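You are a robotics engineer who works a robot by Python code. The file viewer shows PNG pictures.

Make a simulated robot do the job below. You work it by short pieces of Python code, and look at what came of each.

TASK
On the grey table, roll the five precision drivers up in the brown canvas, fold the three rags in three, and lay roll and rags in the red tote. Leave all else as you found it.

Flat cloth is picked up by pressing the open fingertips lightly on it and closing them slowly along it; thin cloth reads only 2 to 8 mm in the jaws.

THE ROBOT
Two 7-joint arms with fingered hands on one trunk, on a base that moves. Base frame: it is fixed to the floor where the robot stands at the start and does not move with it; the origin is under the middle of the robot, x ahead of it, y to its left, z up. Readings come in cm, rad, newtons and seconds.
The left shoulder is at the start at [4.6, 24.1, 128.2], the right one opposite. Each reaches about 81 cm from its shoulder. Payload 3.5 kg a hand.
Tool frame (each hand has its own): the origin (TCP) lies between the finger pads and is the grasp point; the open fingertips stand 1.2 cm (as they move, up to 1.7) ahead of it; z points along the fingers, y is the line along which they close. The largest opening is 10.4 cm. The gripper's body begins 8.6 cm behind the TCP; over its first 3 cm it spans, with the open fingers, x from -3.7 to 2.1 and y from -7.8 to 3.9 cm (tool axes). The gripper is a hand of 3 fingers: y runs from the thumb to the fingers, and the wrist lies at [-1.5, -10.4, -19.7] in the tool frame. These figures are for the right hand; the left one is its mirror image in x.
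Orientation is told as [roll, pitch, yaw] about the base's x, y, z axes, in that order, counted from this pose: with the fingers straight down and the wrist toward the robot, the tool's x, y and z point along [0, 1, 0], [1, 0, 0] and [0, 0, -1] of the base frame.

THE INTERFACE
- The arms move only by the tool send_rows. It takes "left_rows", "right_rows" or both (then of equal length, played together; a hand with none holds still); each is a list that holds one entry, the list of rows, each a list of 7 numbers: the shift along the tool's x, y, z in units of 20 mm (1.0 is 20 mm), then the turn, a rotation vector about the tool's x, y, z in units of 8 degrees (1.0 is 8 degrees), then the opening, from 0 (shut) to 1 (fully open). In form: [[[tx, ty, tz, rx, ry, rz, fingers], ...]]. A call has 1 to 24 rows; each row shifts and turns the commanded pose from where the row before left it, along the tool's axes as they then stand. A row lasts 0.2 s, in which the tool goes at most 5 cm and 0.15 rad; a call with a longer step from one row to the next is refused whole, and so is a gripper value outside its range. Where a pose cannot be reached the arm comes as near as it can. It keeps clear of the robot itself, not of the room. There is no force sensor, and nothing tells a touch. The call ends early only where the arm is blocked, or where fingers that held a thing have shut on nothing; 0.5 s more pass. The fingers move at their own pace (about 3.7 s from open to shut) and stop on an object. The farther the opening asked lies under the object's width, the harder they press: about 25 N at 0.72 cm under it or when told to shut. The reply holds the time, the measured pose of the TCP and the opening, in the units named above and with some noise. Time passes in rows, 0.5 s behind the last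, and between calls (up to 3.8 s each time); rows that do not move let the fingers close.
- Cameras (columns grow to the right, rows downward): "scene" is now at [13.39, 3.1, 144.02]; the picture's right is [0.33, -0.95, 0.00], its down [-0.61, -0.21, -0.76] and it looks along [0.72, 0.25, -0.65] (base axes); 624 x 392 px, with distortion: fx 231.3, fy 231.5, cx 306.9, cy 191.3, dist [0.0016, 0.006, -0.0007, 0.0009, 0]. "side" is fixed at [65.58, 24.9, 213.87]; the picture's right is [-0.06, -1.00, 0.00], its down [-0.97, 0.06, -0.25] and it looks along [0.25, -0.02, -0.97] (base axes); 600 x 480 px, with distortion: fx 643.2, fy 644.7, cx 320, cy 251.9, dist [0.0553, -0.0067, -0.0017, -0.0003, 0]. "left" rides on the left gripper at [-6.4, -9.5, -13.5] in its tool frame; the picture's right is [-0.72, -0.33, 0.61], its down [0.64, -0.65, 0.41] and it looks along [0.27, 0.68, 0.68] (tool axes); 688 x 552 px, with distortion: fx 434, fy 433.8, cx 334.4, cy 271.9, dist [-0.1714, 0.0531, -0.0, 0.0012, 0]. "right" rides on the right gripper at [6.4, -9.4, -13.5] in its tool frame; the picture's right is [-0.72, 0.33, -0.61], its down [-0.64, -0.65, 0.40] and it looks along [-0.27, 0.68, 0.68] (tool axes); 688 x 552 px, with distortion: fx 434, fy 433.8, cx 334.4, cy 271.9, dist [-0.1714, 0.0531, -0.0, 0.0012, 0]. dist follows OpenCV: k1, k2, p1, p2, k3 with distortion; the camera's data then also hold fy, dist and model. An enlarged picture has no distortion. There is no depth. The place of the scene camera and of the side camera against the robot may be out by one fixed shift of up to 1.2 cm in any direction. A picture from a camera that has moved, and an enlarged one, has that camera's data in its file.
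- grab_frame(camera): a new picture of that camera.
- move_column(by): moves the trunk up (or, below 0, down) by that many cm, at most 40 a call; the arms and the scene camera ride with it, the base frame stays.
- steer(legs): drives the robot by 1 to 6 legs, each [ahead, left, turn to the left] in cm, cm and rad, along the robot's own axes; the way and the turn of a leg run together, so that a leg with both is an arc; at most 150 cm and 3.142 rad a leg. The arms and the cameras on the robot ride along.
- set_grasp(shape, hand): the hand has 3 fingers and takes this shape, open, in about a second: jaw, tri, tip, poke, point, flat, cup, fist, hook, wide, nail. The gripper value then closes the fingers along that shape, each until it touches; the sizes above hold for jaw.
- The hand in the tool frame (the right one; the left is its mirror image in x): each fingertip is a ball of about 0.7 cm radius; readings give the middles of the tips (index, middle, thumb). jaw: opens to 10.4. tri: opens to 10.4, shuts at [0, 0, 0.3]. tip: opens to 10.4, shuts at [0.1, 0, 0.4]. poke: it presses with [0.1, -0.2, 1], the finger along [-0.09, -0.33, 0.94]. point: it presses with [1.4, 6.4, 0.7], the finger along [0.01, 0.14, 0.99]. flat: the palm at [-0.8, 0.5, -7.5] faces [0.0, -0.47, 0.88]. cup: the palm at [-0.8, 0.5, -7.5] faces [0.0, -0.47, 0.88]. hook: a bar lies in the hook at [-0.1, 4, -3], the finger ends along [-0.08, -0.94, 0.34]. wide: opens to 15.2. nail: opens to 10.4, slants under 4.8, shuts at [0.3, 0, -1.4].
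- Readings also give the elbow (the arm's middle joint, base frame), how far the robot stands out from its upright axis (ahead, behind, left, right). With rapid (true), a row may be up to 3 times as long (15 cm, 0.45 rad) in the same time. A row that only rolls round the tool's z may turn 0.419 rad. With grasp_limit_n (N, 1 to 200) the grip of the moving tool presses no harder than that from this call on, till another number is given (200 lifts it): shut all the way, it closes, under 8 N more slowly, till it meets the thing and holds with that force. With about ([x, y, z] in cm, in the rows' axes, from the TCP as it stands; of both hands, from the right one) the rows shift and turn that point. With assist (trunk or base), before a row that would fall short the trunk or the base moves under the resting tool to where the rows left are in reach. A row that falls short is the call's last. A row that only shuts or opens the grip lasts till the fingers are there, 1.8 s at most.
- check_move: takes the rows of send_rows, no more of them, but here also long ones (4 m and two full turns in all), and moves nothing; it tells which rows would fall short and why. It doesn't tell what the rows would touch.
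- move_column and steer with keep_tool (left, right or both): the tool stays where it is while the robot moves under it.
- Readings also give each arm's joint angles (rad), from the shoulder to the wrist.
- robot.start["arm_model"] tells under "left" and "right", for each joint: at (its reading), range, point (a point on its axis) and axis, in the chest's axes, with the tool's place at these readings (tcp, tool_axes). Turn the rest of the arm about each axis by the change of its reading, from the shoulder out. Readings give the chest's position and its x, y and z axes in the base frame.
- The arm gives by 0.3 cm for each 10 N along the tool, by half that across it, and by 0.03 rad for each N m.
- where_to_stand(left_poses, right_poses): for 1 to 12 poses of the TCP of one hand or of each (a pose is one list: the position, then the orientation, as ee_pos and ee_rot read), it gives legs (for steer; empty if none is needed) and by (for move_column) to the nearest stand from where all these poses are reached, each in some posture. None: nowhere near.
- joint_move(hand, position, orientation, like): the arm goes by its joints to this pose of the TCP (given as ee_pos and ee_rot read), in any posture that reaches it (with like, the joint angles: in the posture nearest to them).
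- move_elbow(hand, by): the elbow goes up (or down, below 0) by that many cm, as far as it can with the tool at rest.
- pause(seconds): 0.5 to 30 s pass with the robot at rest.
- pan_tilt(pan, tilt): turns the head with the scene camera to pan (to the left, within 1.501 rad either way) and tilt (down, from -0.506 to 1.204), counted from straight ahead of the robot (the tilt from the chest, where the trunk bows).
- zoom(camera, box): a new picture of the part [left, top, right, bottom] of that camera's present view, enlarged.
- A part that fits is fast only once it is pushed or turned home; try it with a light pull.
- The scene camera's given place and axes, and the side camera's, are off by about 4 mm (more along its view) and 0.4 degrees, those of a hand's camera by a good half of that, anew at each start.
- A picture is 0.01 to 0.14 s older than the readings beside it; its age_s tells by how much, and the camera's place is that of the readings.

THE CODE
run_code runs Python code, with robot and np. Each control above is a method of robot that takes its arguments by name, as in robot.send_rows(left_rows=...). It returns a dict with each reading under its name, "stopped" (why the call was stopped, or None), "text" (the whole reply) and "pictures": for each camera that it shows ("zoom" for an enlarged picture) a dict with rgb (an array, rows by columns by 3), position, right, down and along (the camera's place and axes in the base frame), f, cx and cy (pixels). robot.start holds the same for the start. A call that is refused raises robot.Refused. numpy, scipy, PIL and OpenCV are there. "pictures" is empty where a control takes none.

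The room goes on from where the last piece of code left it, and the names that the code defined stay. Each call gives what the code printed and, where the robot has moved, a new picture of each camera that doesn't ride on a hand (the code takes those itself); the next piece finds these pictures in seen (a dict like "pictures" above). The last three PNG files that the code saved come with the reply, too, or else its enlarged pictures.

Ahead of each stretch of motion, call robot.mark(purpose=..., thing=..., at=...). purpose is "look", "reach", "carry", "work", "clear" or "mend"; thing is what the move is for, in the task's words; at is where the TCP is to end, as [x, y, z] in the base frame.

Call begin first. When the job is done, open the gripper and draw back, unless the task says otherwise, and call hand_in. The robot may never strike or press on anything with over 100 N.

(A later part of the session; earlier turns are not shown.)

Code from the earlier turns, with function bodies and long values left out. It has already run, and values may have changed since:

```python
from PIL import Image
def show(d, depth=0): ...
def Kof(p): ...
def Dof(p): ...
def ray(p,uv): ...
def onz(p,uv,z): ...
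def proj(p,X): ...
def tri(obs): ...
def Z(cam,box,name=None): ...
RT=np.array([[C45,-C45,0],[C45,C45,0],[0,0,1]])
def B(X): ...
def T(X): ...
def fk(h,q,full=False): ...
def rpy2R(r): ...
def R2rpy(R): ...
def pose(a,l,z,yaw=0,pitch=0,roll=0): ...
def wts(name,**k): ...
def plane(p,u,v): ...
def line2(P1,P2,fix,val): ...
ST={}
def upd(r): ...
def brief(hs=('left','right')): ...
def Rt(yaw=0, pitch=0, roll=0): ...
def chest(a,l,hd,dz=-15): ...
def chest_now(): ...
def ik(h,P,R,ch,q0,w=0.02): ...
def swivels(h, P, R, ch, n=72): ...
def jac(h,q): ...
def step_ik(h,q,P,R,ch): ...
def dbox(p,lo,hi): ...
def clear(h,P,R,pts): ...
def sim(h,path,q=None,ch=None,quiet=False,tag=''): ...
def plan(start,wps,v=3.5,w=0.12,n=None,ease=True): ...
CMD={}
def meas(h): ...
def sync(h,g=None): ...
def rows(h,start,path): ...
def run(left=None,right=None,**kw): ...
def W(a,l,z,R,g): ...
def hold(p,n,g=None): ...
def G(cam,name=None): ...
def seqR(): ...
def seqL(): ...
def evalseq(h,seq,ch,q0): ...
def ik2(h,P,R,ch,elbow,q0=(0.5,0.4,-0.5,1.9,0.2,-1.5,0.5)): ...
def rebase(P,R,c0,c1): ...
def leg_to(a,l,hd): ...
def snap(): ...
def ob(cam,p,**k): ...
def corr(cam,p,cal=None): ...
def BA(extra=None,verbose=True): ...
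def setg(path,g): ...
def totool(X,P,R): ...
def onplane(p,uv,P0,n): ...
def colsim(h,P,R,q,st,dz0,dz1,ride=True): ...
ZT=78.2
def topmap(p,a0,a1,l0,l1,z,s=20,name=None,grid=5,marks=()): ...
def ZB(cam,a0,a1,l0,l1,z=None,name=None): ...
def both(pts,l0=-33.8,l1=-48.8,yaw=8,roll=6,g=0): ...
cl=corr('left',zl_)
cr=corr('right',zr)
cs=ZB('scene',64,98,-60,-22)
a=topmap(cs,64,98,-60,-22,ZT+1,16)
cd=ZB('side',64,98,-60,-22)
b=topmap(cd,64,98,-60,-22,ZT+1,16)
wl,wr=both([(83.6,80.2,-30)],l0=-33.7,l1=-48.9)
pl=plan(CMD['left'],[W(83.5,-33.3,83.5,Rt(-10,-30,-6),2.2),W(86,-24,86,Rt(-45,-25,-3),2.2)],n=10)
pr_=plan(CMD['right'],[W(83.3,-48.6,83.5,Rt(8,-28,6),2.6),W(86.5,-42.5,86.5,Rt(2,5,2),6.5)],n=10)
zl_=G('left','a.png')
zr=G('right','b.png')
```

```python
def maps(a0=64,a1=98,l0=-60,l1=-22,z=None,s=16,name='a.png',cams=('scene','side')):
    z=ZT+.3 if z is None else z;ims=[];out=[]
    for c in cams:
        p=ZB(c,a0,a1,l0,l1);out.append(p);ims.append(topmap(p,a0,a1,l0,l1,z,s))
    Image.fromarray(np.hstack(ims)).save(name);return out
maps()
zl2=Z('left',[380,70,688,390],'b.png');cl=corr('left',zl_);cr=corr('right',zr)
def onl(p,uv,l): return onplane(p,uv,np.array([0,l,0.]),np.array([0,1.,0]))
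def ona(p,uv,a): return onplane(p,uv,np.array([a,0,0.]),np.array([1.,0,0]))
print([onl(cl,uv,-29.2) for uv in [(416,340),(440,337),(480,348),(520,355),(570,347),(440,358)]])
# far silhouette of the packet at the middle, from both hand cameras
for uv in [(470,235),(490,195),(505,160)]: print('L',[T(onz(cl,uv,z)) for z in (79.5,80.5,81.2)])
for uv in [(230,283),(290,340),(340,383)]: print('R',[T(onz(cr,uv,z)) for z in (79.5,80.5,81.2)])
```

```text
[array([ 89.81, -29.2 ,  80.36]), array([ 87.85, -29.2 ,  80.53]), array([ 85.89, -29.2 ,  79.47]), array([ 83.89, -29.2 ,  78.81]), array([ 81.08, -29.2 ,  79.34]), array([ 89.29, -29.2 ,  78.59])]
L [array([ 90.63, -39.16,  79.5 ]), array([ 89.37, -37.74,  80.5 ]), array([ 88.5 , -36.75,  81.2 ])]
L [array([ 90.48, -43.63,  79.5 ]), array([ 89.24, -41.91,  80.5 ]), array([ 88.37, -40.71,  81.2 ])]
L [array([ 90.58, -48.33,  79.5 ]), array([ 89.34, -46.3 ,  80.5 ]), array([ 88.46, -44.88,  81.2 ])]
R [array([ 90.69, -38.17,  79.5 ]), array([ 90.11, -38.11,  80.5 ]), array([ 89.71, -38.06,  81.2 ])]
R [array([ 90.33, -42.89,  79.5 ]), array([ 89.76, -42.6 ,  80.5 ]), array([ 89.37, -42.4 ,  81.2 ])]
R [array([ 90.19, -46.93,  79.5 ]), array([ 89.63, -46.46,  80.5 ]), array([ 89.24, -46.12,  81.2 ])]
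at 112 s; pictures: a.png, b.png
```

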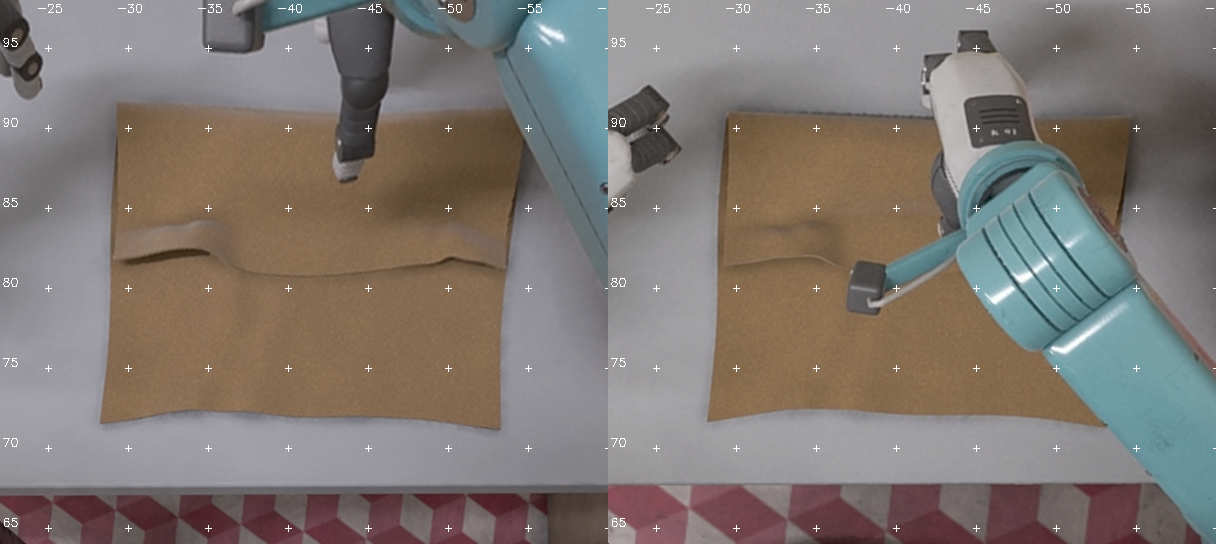

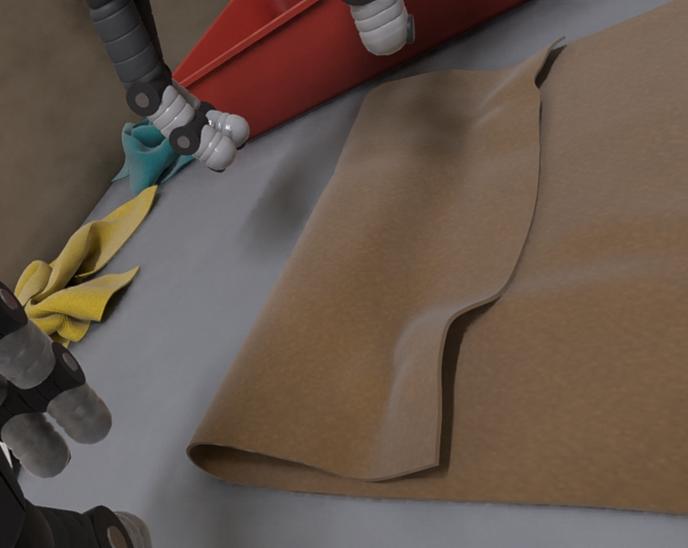

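```python
robot.mark(purpose='reach',thing='brown canvas',at=B([87.25,-41.5,79.5]).tolist())
Rg=Rt(-1,-.5,0)
p=plan(CMD['right'],[W(87.25,-41.5,82.5,Rg,7.0),W(87.25,-41.5,79.52,Rg,7.0)],v=1.6)
r=run(right=p);brief(['right'])
zl_=Z('left',[380,70,688,390],'a.png')
robot.mark(purpose='work',thing='brown canvas',at=B([87.25,-41.5,79.5]).tolist())
w=W(87.25,-41.5,79.52,Rg,0)
r=run(right=hold(w,9),grasp_limit_n=7.5);brief(['right'])
zl_=Z('left',[380,70,688,390],'b.png');zr=G('right','c.png')
```

```text
right at [ 87.24 -41.45  79.54] err [-0.01  0.05  0.02] rot [-0.1  0.2  0. ] w 6.92
right T [ 87.24 -41.45  79.54] rpy [-0.1 -0.3 -1. ] w 6.92 elbow [ 57. -62.  94.] q [0.67, 0.063, -0.965, 1.606, 0.014, -1.395, 0.803] tips [[0.7, 4.21, 0.33], [-1.16, 4.13, 0.42], [0.02, -4.22, 0.35]]
t 113.2 base [ 38.53 -33.71] -12.1 chest [ 43.42 -34.73 119.5 ] bow 7.8 out [56.0, 24.0, 58.0, 31.0] stopped None
right at [ 87.24 -41.48  79.58] err [-0.01  0.02  0.06] rot [-0.1  0.2  0. ] w 2.92
right T [ 87.24 -41.48  79.58] rpy [-0.1 -0.3 -1. ] w 2.92 elbow [ 57. -62.  94.] q [0.67, 0.065, -0.963, 1.606, 0.016, -1.396, 0.803] tips [[0.55, 1.49, 0.52], [-1.1, 1.44, 0.48], [0.0, -3.84, 0.3]]
t 117.6 base [ 38.53 -33.71] -12.1 chest [ 43.41 -34.73 119.5 ] bow 7.8 out [55.0, 24.0, 58.0, 31.0] stopped None
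at 118 s; pictures: scene, side, a.png, b.png, c.png
```

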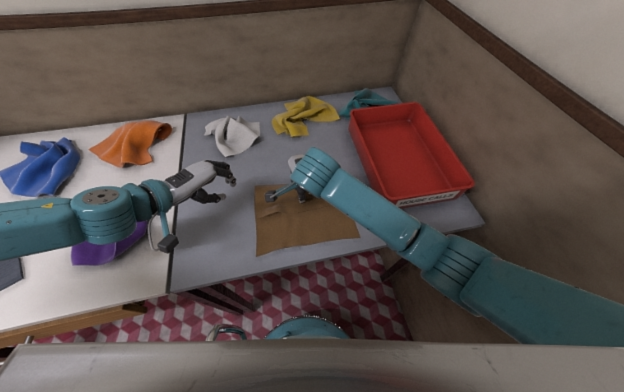

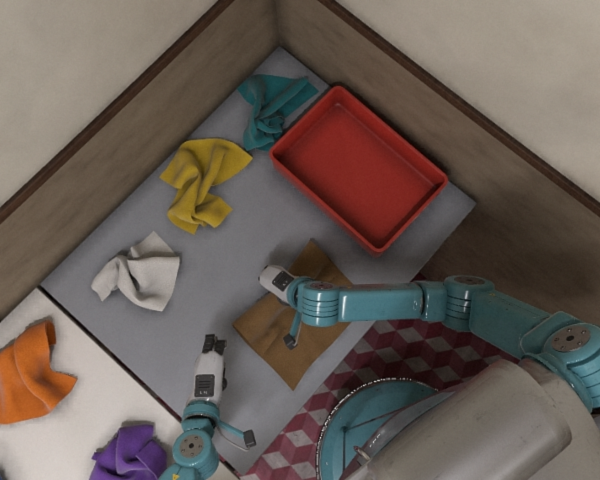

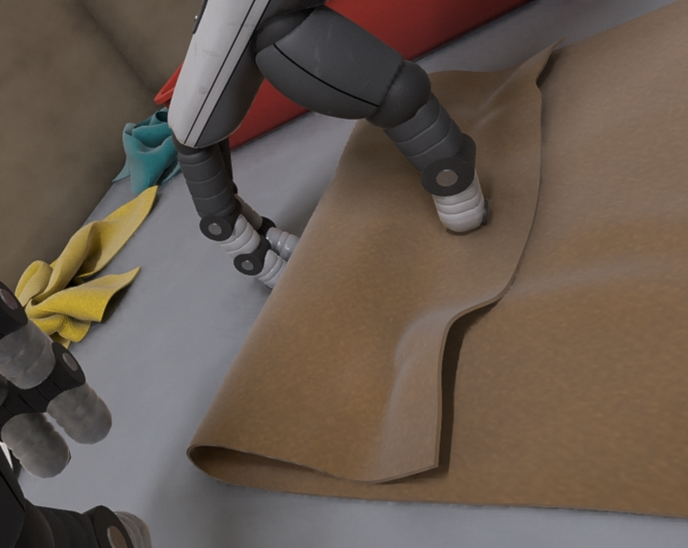

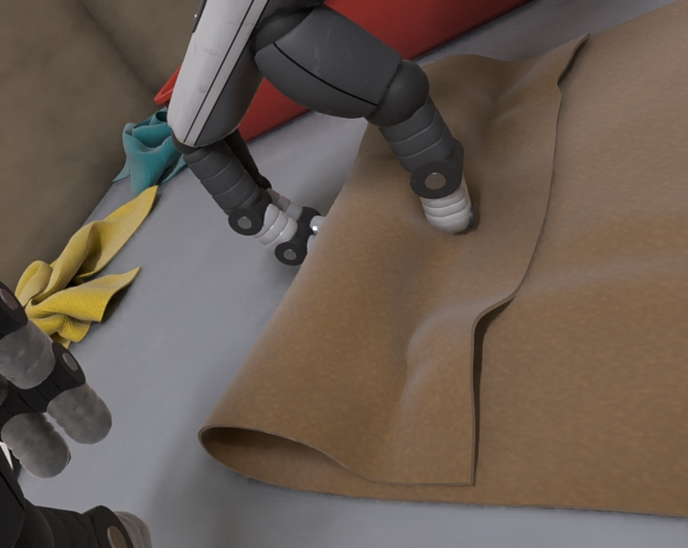

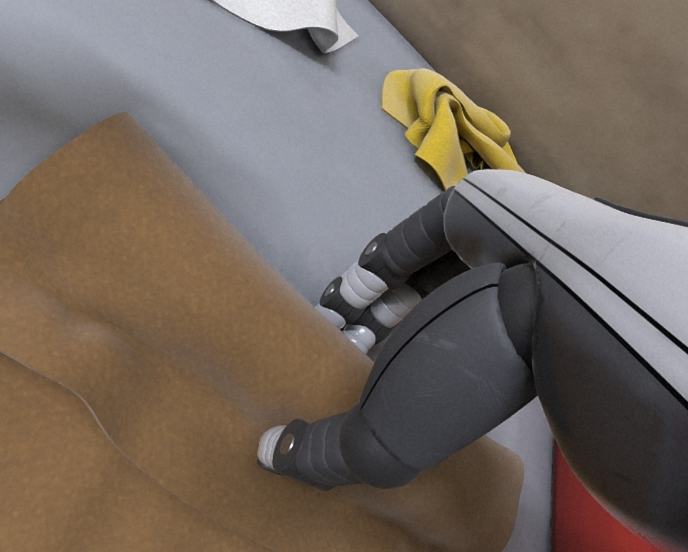

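```python
cl=corr('left',zl_)
print(np.array([onl(cl,uv,-29.2) for uv in [(200,434),(215,427),(260,430),(310,447),(345,470),(375,482),(473,485),(215,458),(270,480)]]))
maps(70,98,-58,-24,s=18)
zs=Z('scene',[250,160,370,240],'b.png')
```

```text
[[ 88.54 -29.2   81.38]
 [ 87.58 -29.2   81.7 ]
 [ 85.86 -29.2   81.41]
 [ 84.58 -29.2   80.47]
 [ 84.05 -29.2   79.28]
 [ 83.38 -29.2   78.67]
 [ 80.59 -29.2   78.62]
 [ 88.91 -29.2   79.99]
 [ 87.32 -29.2   78.68]]
at 123 s; pictures: a.png, b.png
```

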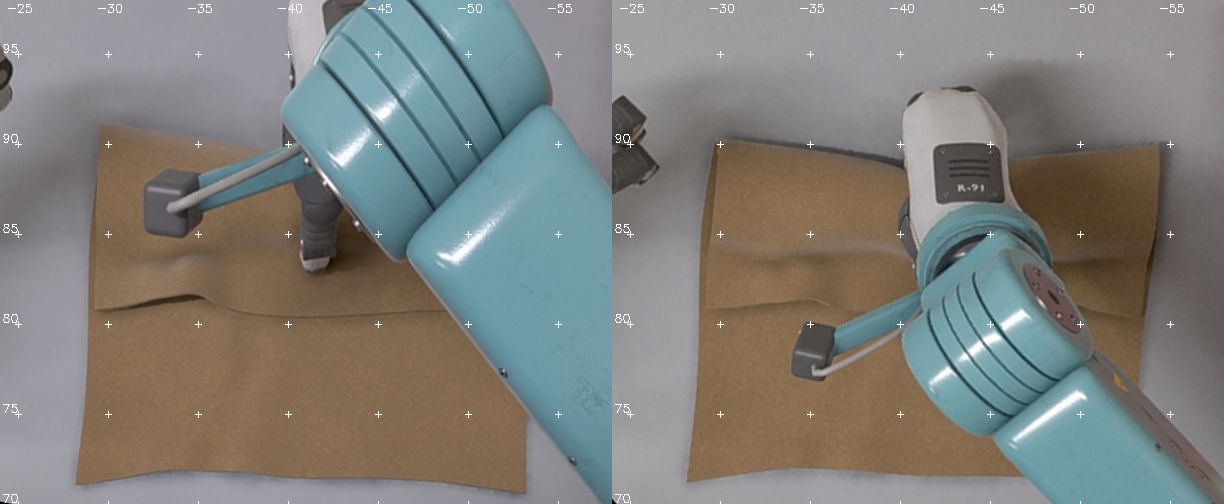

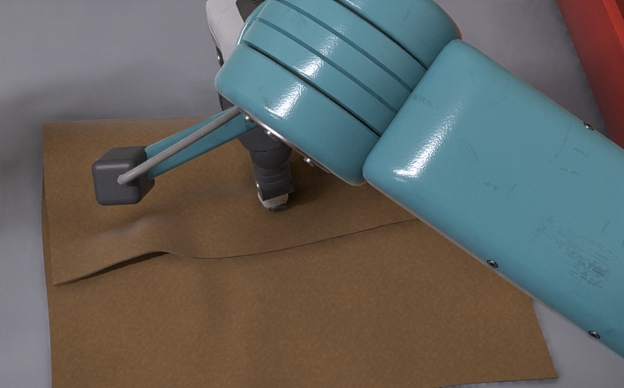

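```python
TH=np.array([0,-3.84,0.3])
def thumbW(a,h,pitch,g=0,l=-41.5,yaw=-1,th=None):
    R=Rt(yaw,pitch,0);t=TH if th is None else np.array(th);return (np.array([a,l,ZT+h])-R@t,R,g)
wps=[thumbW(84.0,2.2,-16),thumbW(84.4,3.7,-34),thumbW(84.2,4.3,-46)]
p=hold(CMD['right'],2)+plan(CMD['right'],wps,v=1.5,w=.1);sim('right',p)
robot.mark(purpose='work',thing='brown canvas',at=B(wps[-1][0]).tolist())
r=run(right=p,grasp_limit_n=11);brief(['right'])
zl_=G('left','a.png');zr=G('right','b.png');zs=Z('scene',[240,150,380,250],'c.png')
```

```text
right 12 rows err 0.01 lim 0.47(j2) {'wall': 13.7, 'back': 42.0, 'table': 7.7, 'tote': 11.2} q [ 0.42  0.24 -1.15  1.81 -0.99 -1.01  1.34] el [ 49. -65.  91.]
right at [ 86.72 -41.52  85.46] err [ 0.07  0.02 -0.01] rot [-0.1  0.2  0.1] w 2.7
right T [ 86.72 -41.52  85.46] rpy [ -0.1 -45.8  -0.8] w 2.7 elbow [ 49. -65.  91.] q [0.429, 0.243, -1.159, 1.808, -0.976, -1.023, 1.342] tips [[0.58, 1.43, 0.52], [-1.05, 1.29, 0.46], [-0.07, -3.59, 0.3]]
t 125.9 base [ 38.53 -33.71] -12.1 chest [ 43.44 -34.73 119.47] bow 7.9 out [52.0, 24.0, 58.0, 35.0] stopped None
at 126 s; pictures: scene, side, a.png, b.png, c.png
```

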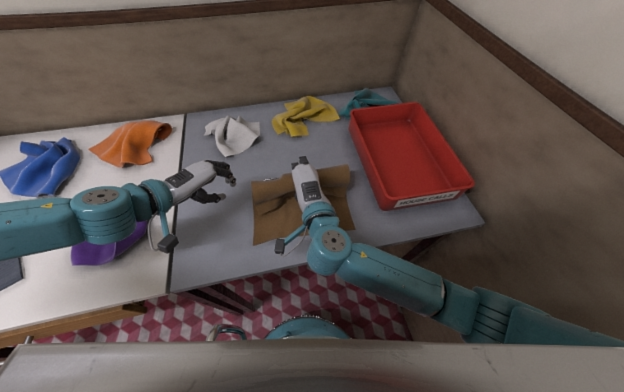

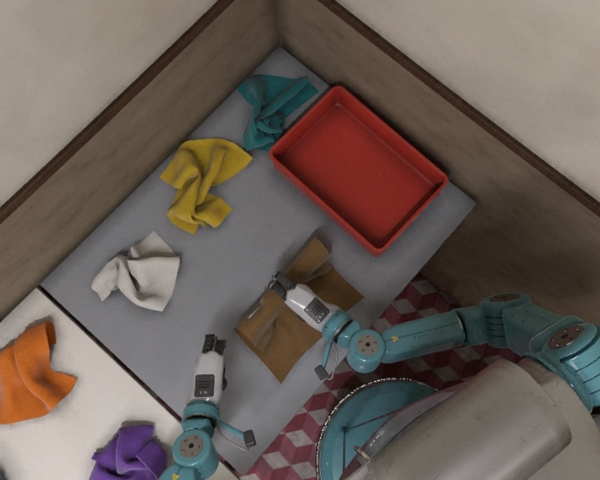

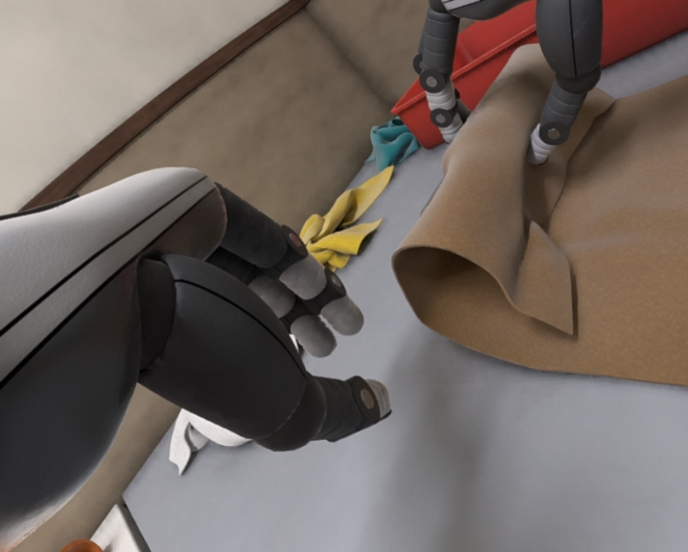

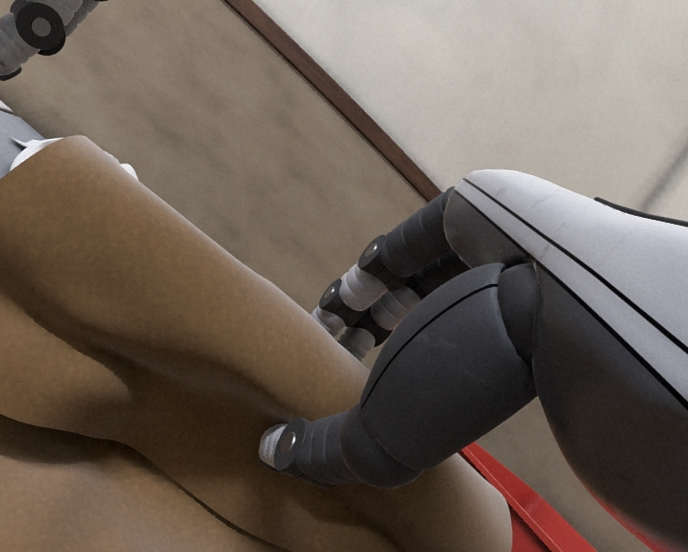

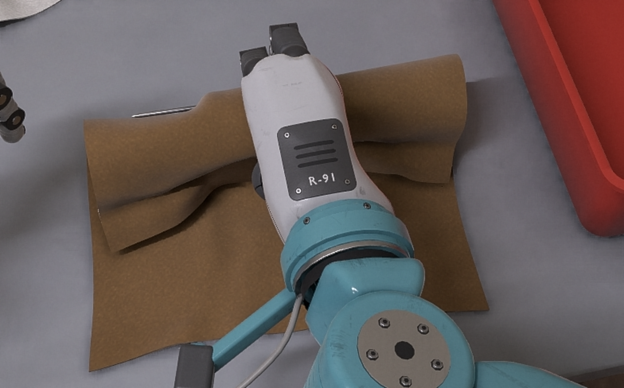

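```python
zl_=Z('left',[370,30,688,390],'a.png');zd=Z('side',[215,220,375,390],'b.png');zs=Z('scene',[245,165,310,225],'c.png')
cl=corr('left',zl_)
```

```text
at 126 s; pictures: a.png, b.png, c.png
```

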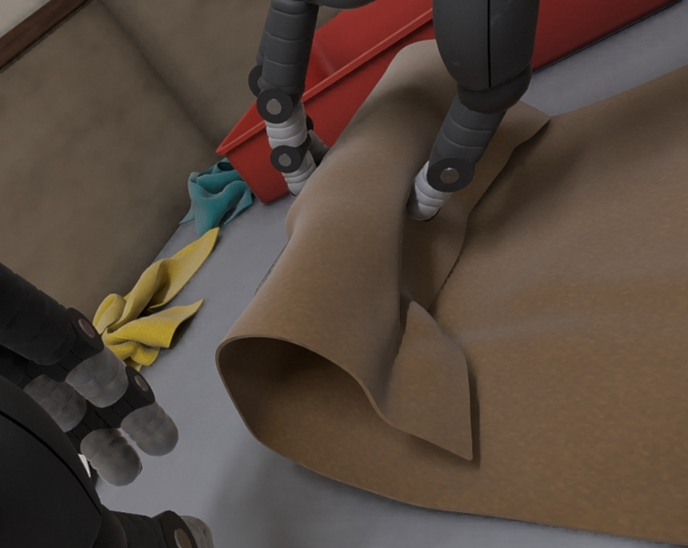

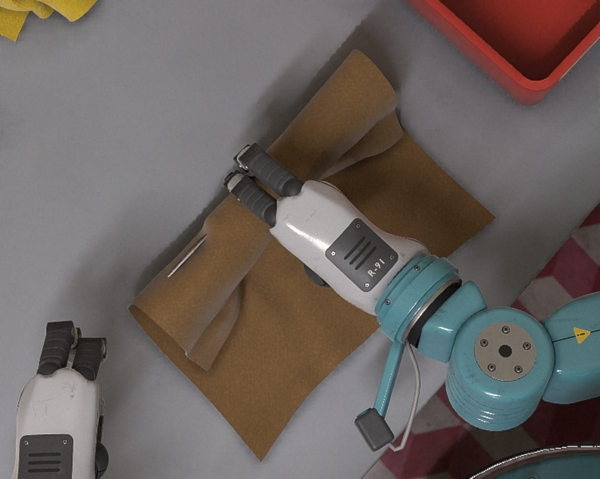

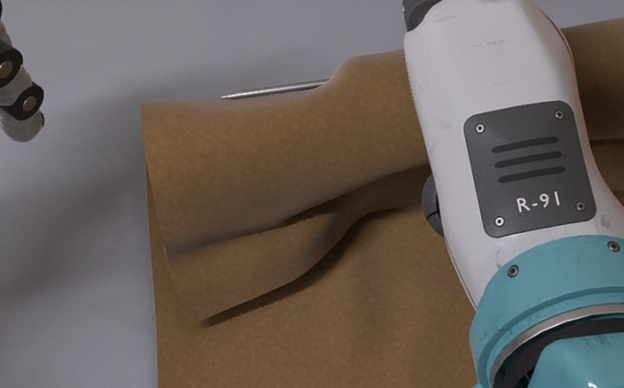

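```python
TH=np.array([0,-3.6,0.3])
wps=[thumbW(83.0,5.8,-54),thumbW(81.5,6.3,-62)]
p=plan(CMD['right'],wps,v=1.2,w=.08);sim('right',p)
print(robot.check_move(right_rows=[rows('right',CMD['right'],p)])['text'])
r=run(right=p);brief(['right'])
zl_=Z('left',[370,0,688,390],'a.png');zr=G('right','b.png');zs=Z('scene',[240,150,380,250],'c.png')
```

```text
right 6 rows err 0.02 lim 0.65(j2) {'wall': 12.5, 'back': 51.7, 'table': 5.5, 'tote': 14.7} q [ 0.35  0.3  -1.26  1.8  -1.45 -1.07  1.65] el [ 46. -66.  90.]
every row is in reach
right fingertips at the last pose, as now bent (base frame): [[88.4, 30.5, 88.8], [89.6, 29.3, 88.7], [87.0, 28.3, 84.4]]
right at [ 82.93 -41.46  87.8 ] err [ 0.    0.06 -0.02] rot [0.1 0.1 0.1] w 2.7
right T [ 82.93 -41.46  87.8 ] rpy [  0.3 -61.9  -1.1] w 2.7 elbow [ 46. -66.  90.] q [0.344, 0.298, -1.248, 1.799, -1.456, -1.061, 1.651] tips [[0.6, 1.26, 0.49], [-1.05, 1.29, 0.46], [-0.07, -3.59, 0.3]]
t 127.9 base [ 38.53 -33.71] -12.1 chest [ 43.44 -34.73 119.47] bow 7.9 out [49.0, 24.0, 58.0, 36.0] stopped None
at 128 s; pictures: scene, side, a.png, b.png, c.png
```

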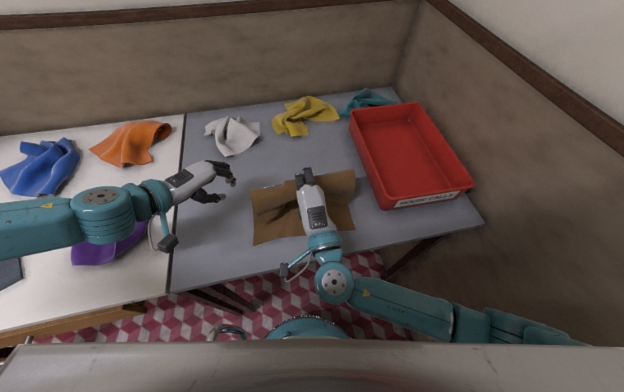

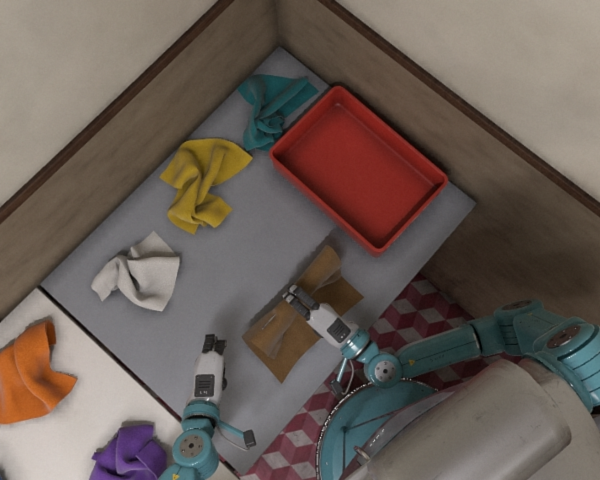

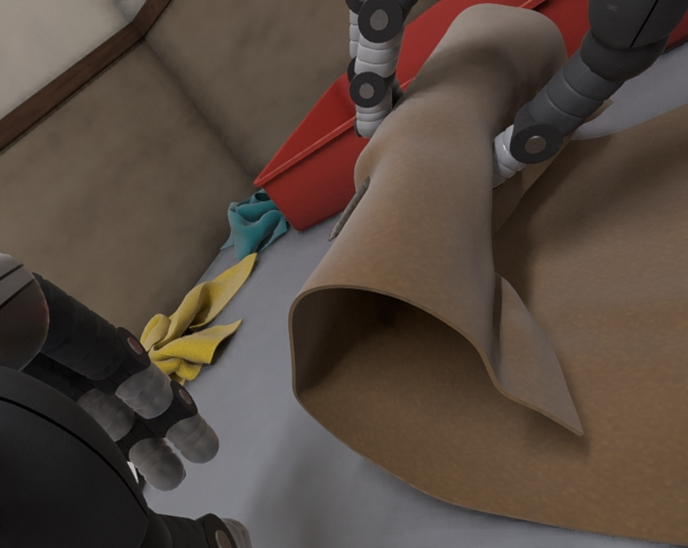

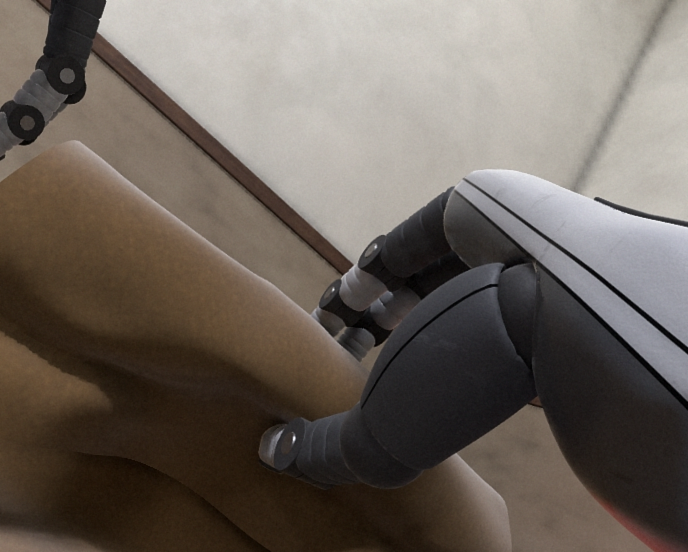

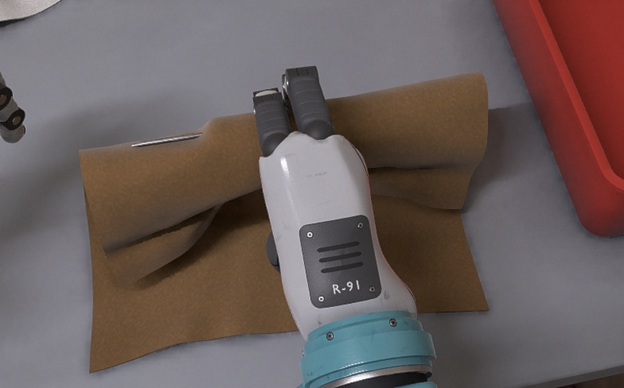

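```python
cl=corr('left',zl_);cs=corr('scene',zs);cr=corr('right',zr)
X,e=tri([(cl,(583,434)),(cs,(134,285))]);print('L corner',T(X),e)
X,e=tri([(cl,(499,391)),(cs,(104,252))]);print('L crease',T(X),e)
X,e=tri([(cl,(300,296)),(cs,(80,151))]);print('L top',T(X),e)
X,e=tri([(cl,(612,102)),(cs,(462,209))]);print('R corner',T(X),e)
print(np.array([onl(cl,uv,T(tri([(cl,(583,434)),(cs,(134,285))])[0])[1]) for uv in [(583,434),(499,391),(470,343),(400,298),(330,286),(292,320),(298,398),(350,448),(420,492),(500,515),(620,533)]]))
zd=Z('side',[225,220,385,390],'b.png');maps(68,98,-58,-24,s=18,cams=('side',))
```

```text
L corner [ 78.56 -31.05  79.46] [0.04, 0.04]
L crease [ 79.34 -29.88  82.95] [0.06, 0.06]
L top [ 83.09 -29.87  88.28] [0.12, 0.12]
R corner [ 79.32 -52.66  80.25] [0.07, 0.07]
[[ 78.52 -31.05  79.43]
 [ 80.02 -31.05  81.79]
 [ 79.91 -31.05  83.98]
 [ 80.96 -31.05  86.3 ]
 [ 82.79 -31.05  87.55]
 [ 85.11 -31.05  86.79]
 [ 87.83 -31.05  82.97]
 [ 87.44 -31.05  79.48]
 [ 85.83 -31.05  76.21]
 [ 83.09 -31.05  74.69]
 [ 79.29 -31.05  73.89]]
at 128 s; pictures: b.png, a.png
```

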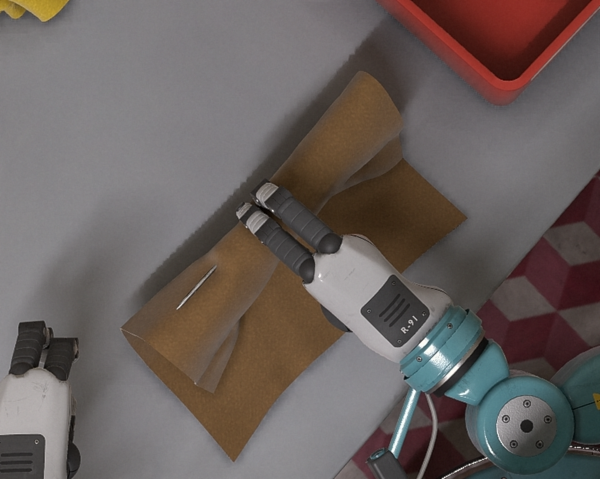

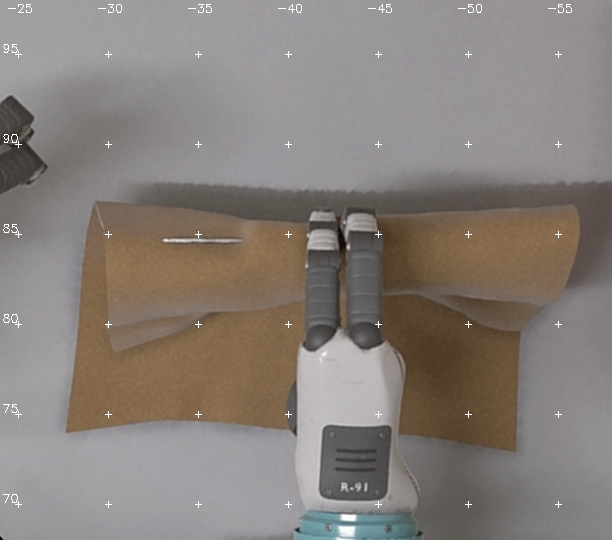

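```python
wps=[thumbW(81.0,5.1,-62),thumbW(79.3,4.1,-60),thumbW(77.5,2.9,-54),thumbW(76.4,1.6,-47)]
p=plan(CMD['right'],wps,v=1.1,w=.08);q,e,o,_=sim('right',p)
c=robot.check_move(right_rows=[rows('right',CMD['right'],p)]);print(c['text'])
if 'every row is in reach' in c['text'] and o['table']>1:
    robot.mark(purpose='work',thing='brown canvas',at=B(wps[-1][0]).tolist())
    r=run(right=p);brief(['right'])
    zl_=Z('left',[370,0,688,450],'a.png');zd=Z('side',[235,230,395,400],'b.png');zs=Z('scene',[240,160,380,260],'c.png')
```

```text
right 8 rows err 0.01 lim 0.62(j4) {'wall': 12.2, 'back': 56.1, 'table': 4.3, 'tote': 15.8} q [ 0.24  0.33 -1.24  1.9  -1.23 -1.07  1.46] el [ 43. -67.  90.]
every row is in reach
right fingertips at the last pose, as now bent (base frame): [[85.5, 27.6, 83.3], [86.7, 26.4, 83.3], [83.3, 24.7, 79.7]]
right at [ 78.61 -41.47  82.64] err [-0.03  0.07  0.  ] rot [-0.2  0.1  0. ] w 2.7
right T [ 78.61 -41.47  82.64] rpy [ -0.2 -46.9  -0.8] w 2.7 elbow [ 43. -67.  90.] q [0.243, 0.332, -1.243, 1.901, -1.22, -1.077, 1.459] tips [[0.6, 1.26, 0.49], [-1.05, 1.29, 0.46], [-0.07, -3.59, 0.3]]
t 130.0 base [ 38.53 -33.71] -12.1 chest [ 43.44 -34.73 119.46] bow 7.9 out [49.0, 24.0, 58.0, 38.0] stopped None
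at 130 s; pictures: scene, side, a.png, b.png, c.png
```

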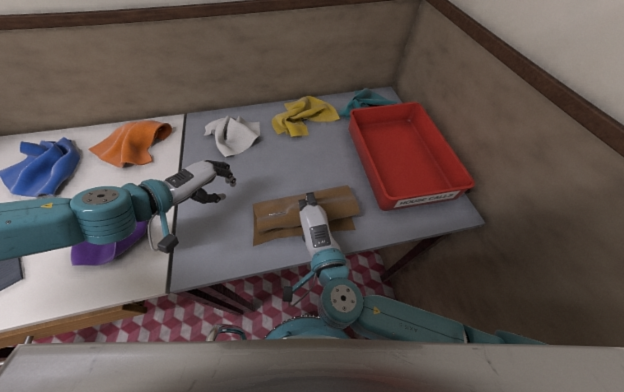

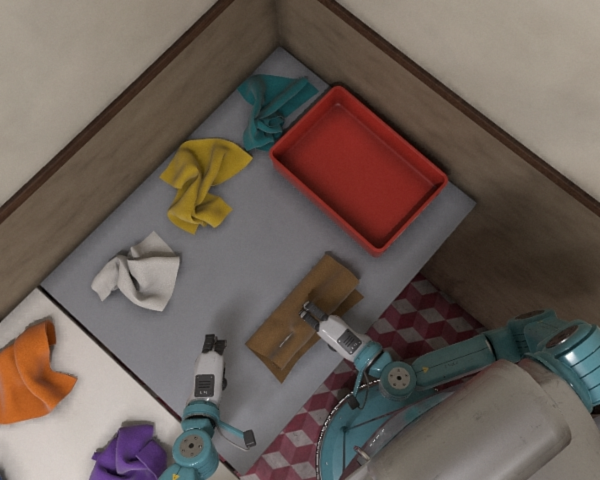

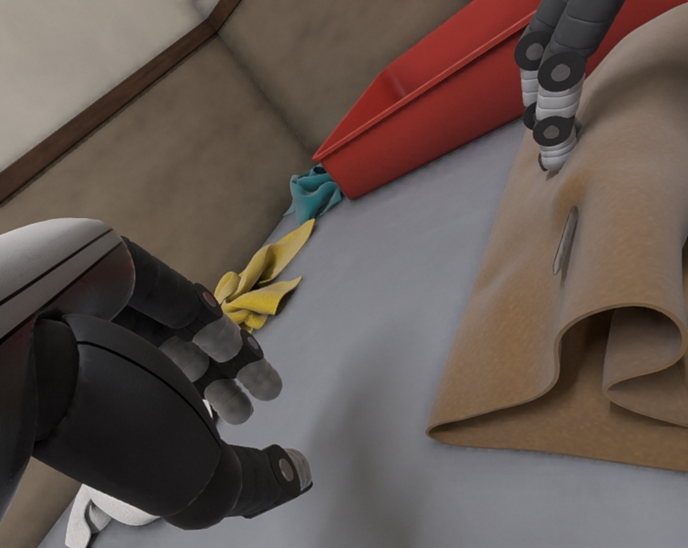

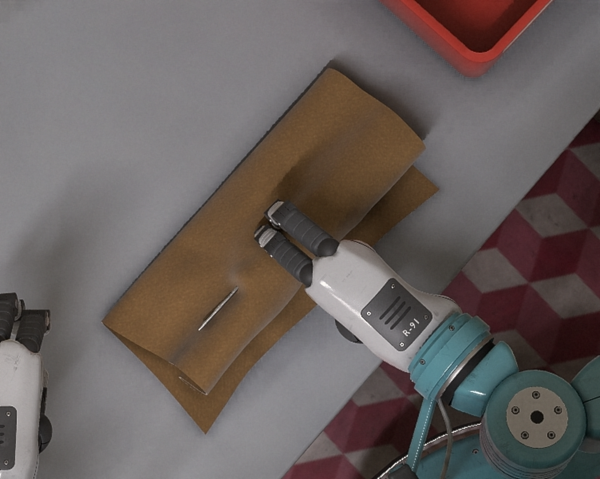

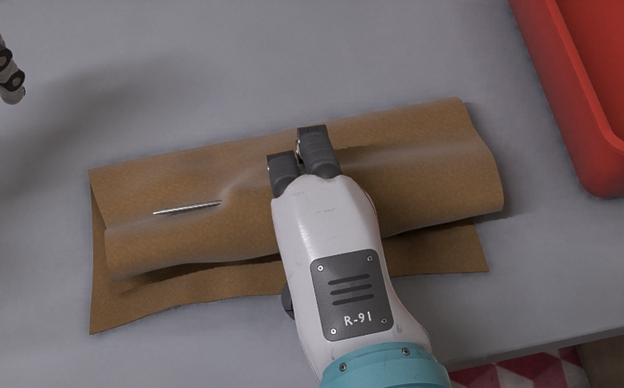

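```python
zl_=G('left','a.png');zr=G('right','b.png');maps(68,92,-58,-24,s=18,name='c.png')
```

```text
at 130 s; pictures: a.png, b.png, c.png
```

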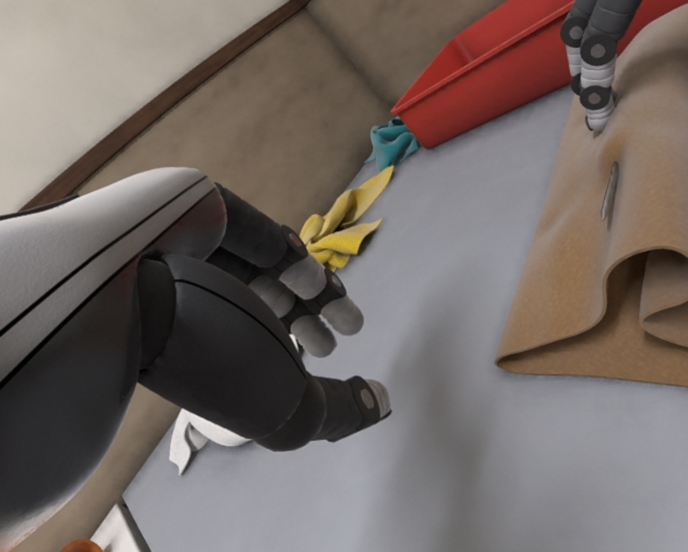

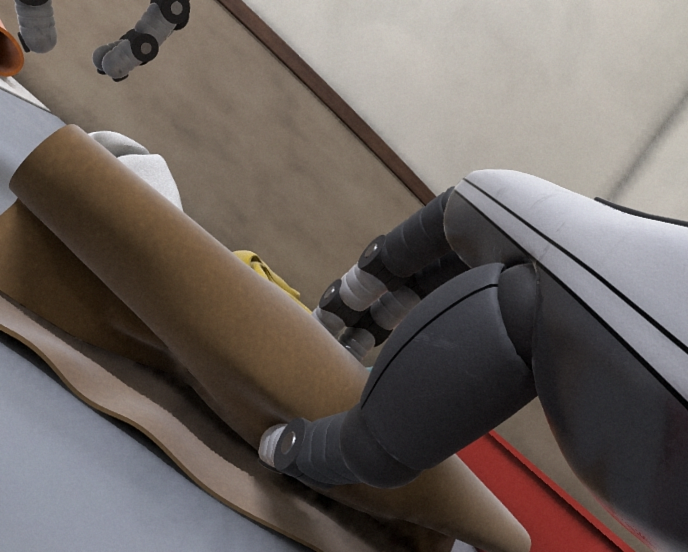

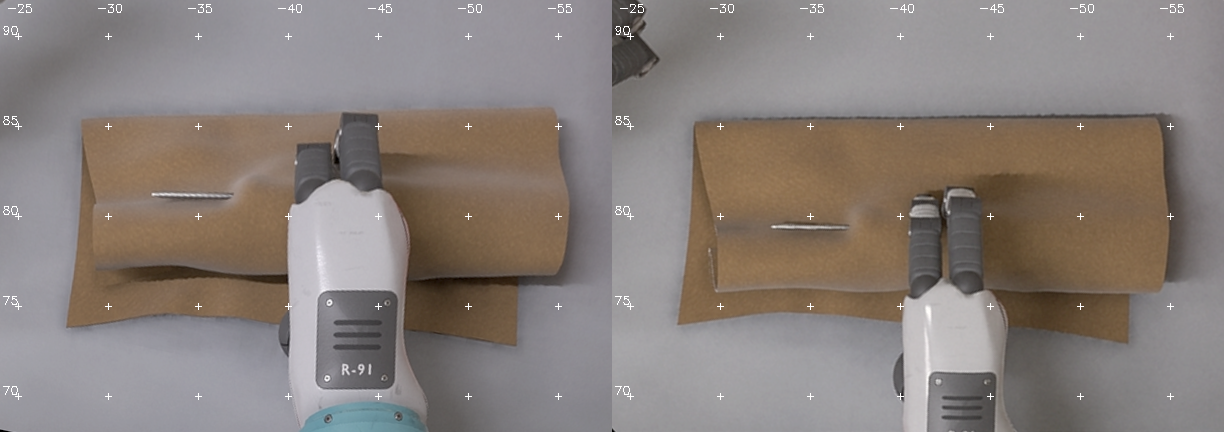

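```python
wps=[thumbW(81.5,1.6,-47)]
p=plan(CMD['right'],wps,v=1.1);sim('right',p)
robot.mark(purpose='work',thing='brown canvas',at=B(thumbW(86.5,1.6,-47)[0]).tolist())
r=run(right=p);brief(['right'])
zl_=Z('left',[370,0,688,450],'a.png');zr=G('right','b.png');maps(68,92,-58,-24,s=18,name='c.png')
```

```text
right 7 rows err 0.01 lim 0.62(j4) {'wall': 12.3, 'back': 54.3, 'table': 4.6, 'tote': 15.0} q [ 0.34  0.27 -1.19  1.78 -1.14 -1.01  1.46] el [ 46. -66.  90.]
right at [ 83.83 -41.44  82.67] err [0.09 0.1  0.03] rot [-0.2  0.1  0. ] w 2.7
right T [ 83.83 -41.44  82.67] rpy [ -0.2 -46.9  -0.8] w 2.7 elbow [ 46. -65.  90.] q [0.335, 0.264, -1.18, 1.78, -1.136, -1.002, 1.452] tips [[0.6, 1.26, 0.49], [-1.05, 1.29, 0.46], [-0.07, -3.59, 0.3]]
t 131.9 base [ 38.53 -33.71] -12.1 chest [ 43.45 -34.73 119.46] bow 7.9 out [49.0, 24.0, 58.0, 36.0] stopped None
at 132 s; pictures: scene, side, a.png, b.png, c.png
```

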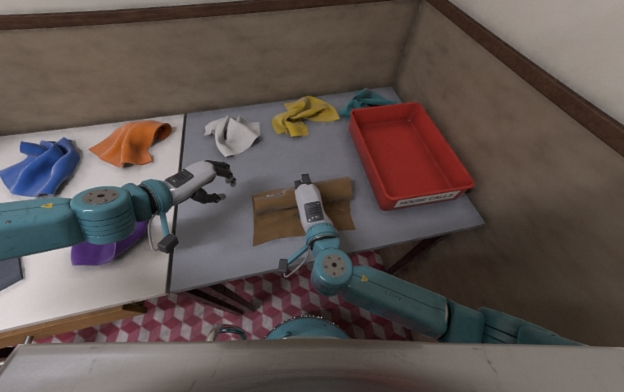

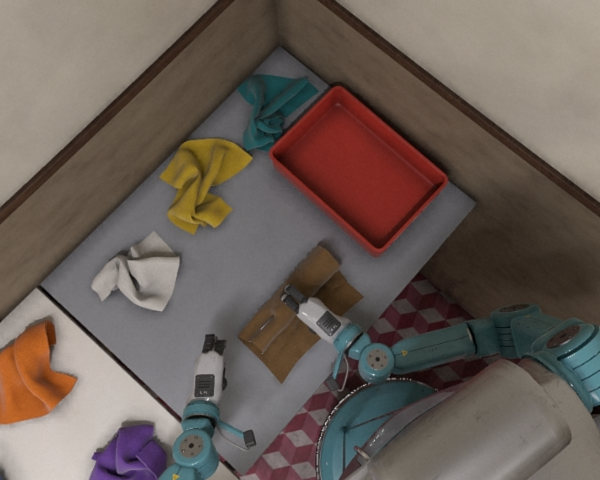

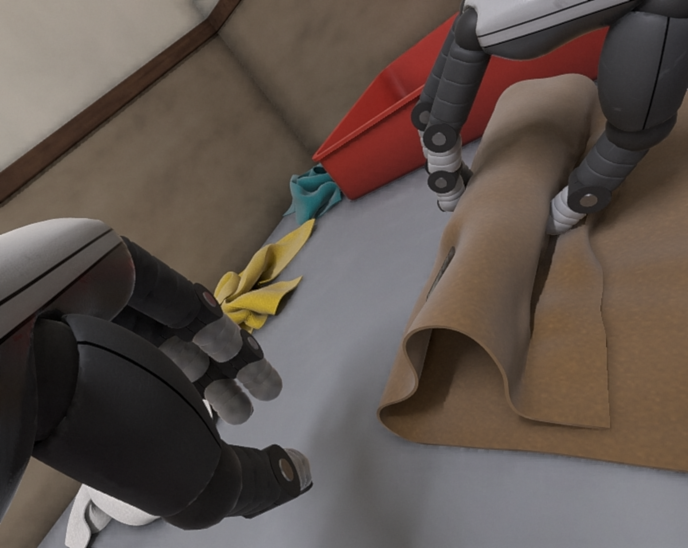

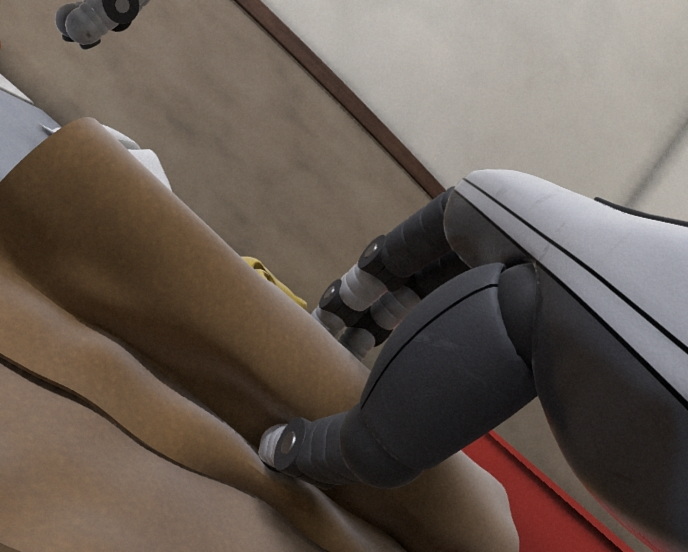

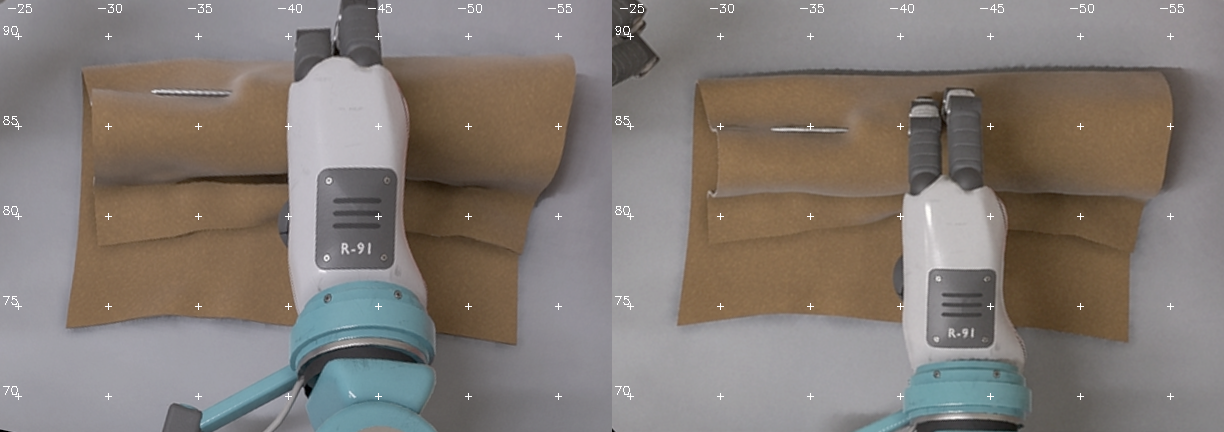

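```python
FG=np.array([-0.25,1.28,0.48])
def fingW(a,h,pitch,g=0,l=-41.75,yaw=-1): return thumbW(a,h,pitch,g,l,yaw,th=FG)
wps=[thumbW(84.5,1.5,-30),fingW(90.7,1.3,0),fingW(91.2,1.0,25),fingW(91.4,0.95,50)]
for st in [(46,-34.5,-10)]:
    ch=chest(*st,-9);q=np.array(ST['right_joint angles'])
    p0=plan(CMD['right'],wps[:2],v=1.3,w=.1);q=sim('right',p0)[0]
    for f in np.linspace(0,1,8): q=step_ik('right',q,p0[-1][0],p0[-1][1],chest(*(np.array((38.53,-33.7,-12.1))*(1-f)+f*np.array(st)),-9))[0]
    sim('right',plan(p0[-1],wps[2:],v=1.3,w=.1),q,ch)
robot.mark(purpose='mend',thing='brown canvas',at=B(wps[-1][0]).tolist())
r=run(right=p0);brief(['right'])
r=upd(robot.steer(legs=[leg_to(46,-34.5,-10)],keep_tool='both'));brief();sync('left');sync('right',0)
zl_=Z('left',[370,0,688,450],'a.png');maps(68,98,-58,-24,s=18,name='c.png')
```

```text
right 10 rows err 0.02 lim 0.43(j2) {'wall': 13.6, 'back': 39.7, 'table': 5.2, 'tote': 10.8} q [ 0.72  0.03 -0.94  1.52  0.04 -1.37  0.77] el [ 58. -61.  95.]
 right 11 rows err 0.02 lim 0.17(j2) {'wall': 15.5, 'back': 21.7, 'table': 8.9, 'tote': 6.5} q [ 1.03 -0.24 -0.69  0.78  0.5  -1.82  0.51] el [ 74. -55. 102.]
right at [ 89.42 -41.45  79.97] err [-0.    0.03 -0.01] rot [ 0.2 -0.   0.1] w 2.66
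right T [ 89.42 -41.45  79.97] rpy [ 0.2  0.  -0.9] w 2.66 elbow [ 58. -61.  95.] q [0.719, 0.03, -0.939, 1.517, 0.045, -1.365, 0.773] tips [[0.6, 1.26, 0.49], [-1.05, 1.29, 0.46], [-0.07, -3.59, 0.3]]
t 134.4 base [ 38.53 -33.71] -12.1 chest [ 43.43 -34.73 119.47] bow 7.9 out [57.0, 24.0, 58.0, 31.0] stopped None
left T [ 86. -24.  86.] rpy [ -2.9 -24.9 -44.9] w 1.92 elbow [ 69.  15. 112.] q [0.974, 1.314, -1.696, 2.381, -0.48, -0.541, 1.581] tips [[-0.54, 1.74, 0.38], [1.05, 1.78, 0.45], [0.03, -1.93, 0.36]]
right T [ 89.32 -41.45  79.96] rpy [ 0.3  0.2 -0.9] w 2.66 elbow [ 62. -64.  92.] q [0.562, 0.145, -0.995, 1.845, -0.044, -1.524, 0.867] tips [[0.6, 1.26, 0.49], [-1.05, 1.29, 0.46], [-0.07, -3.59, 0.3]]
t 136.6 base [ 45.77 -34.68] -9.9 chest [ 50.84 -35.37 119.45] bow 7.9 out [49.0, 24.0, 59.0, 33.0] stopped None
at 137 s; pictures: scene, side, a.png, c.png
```

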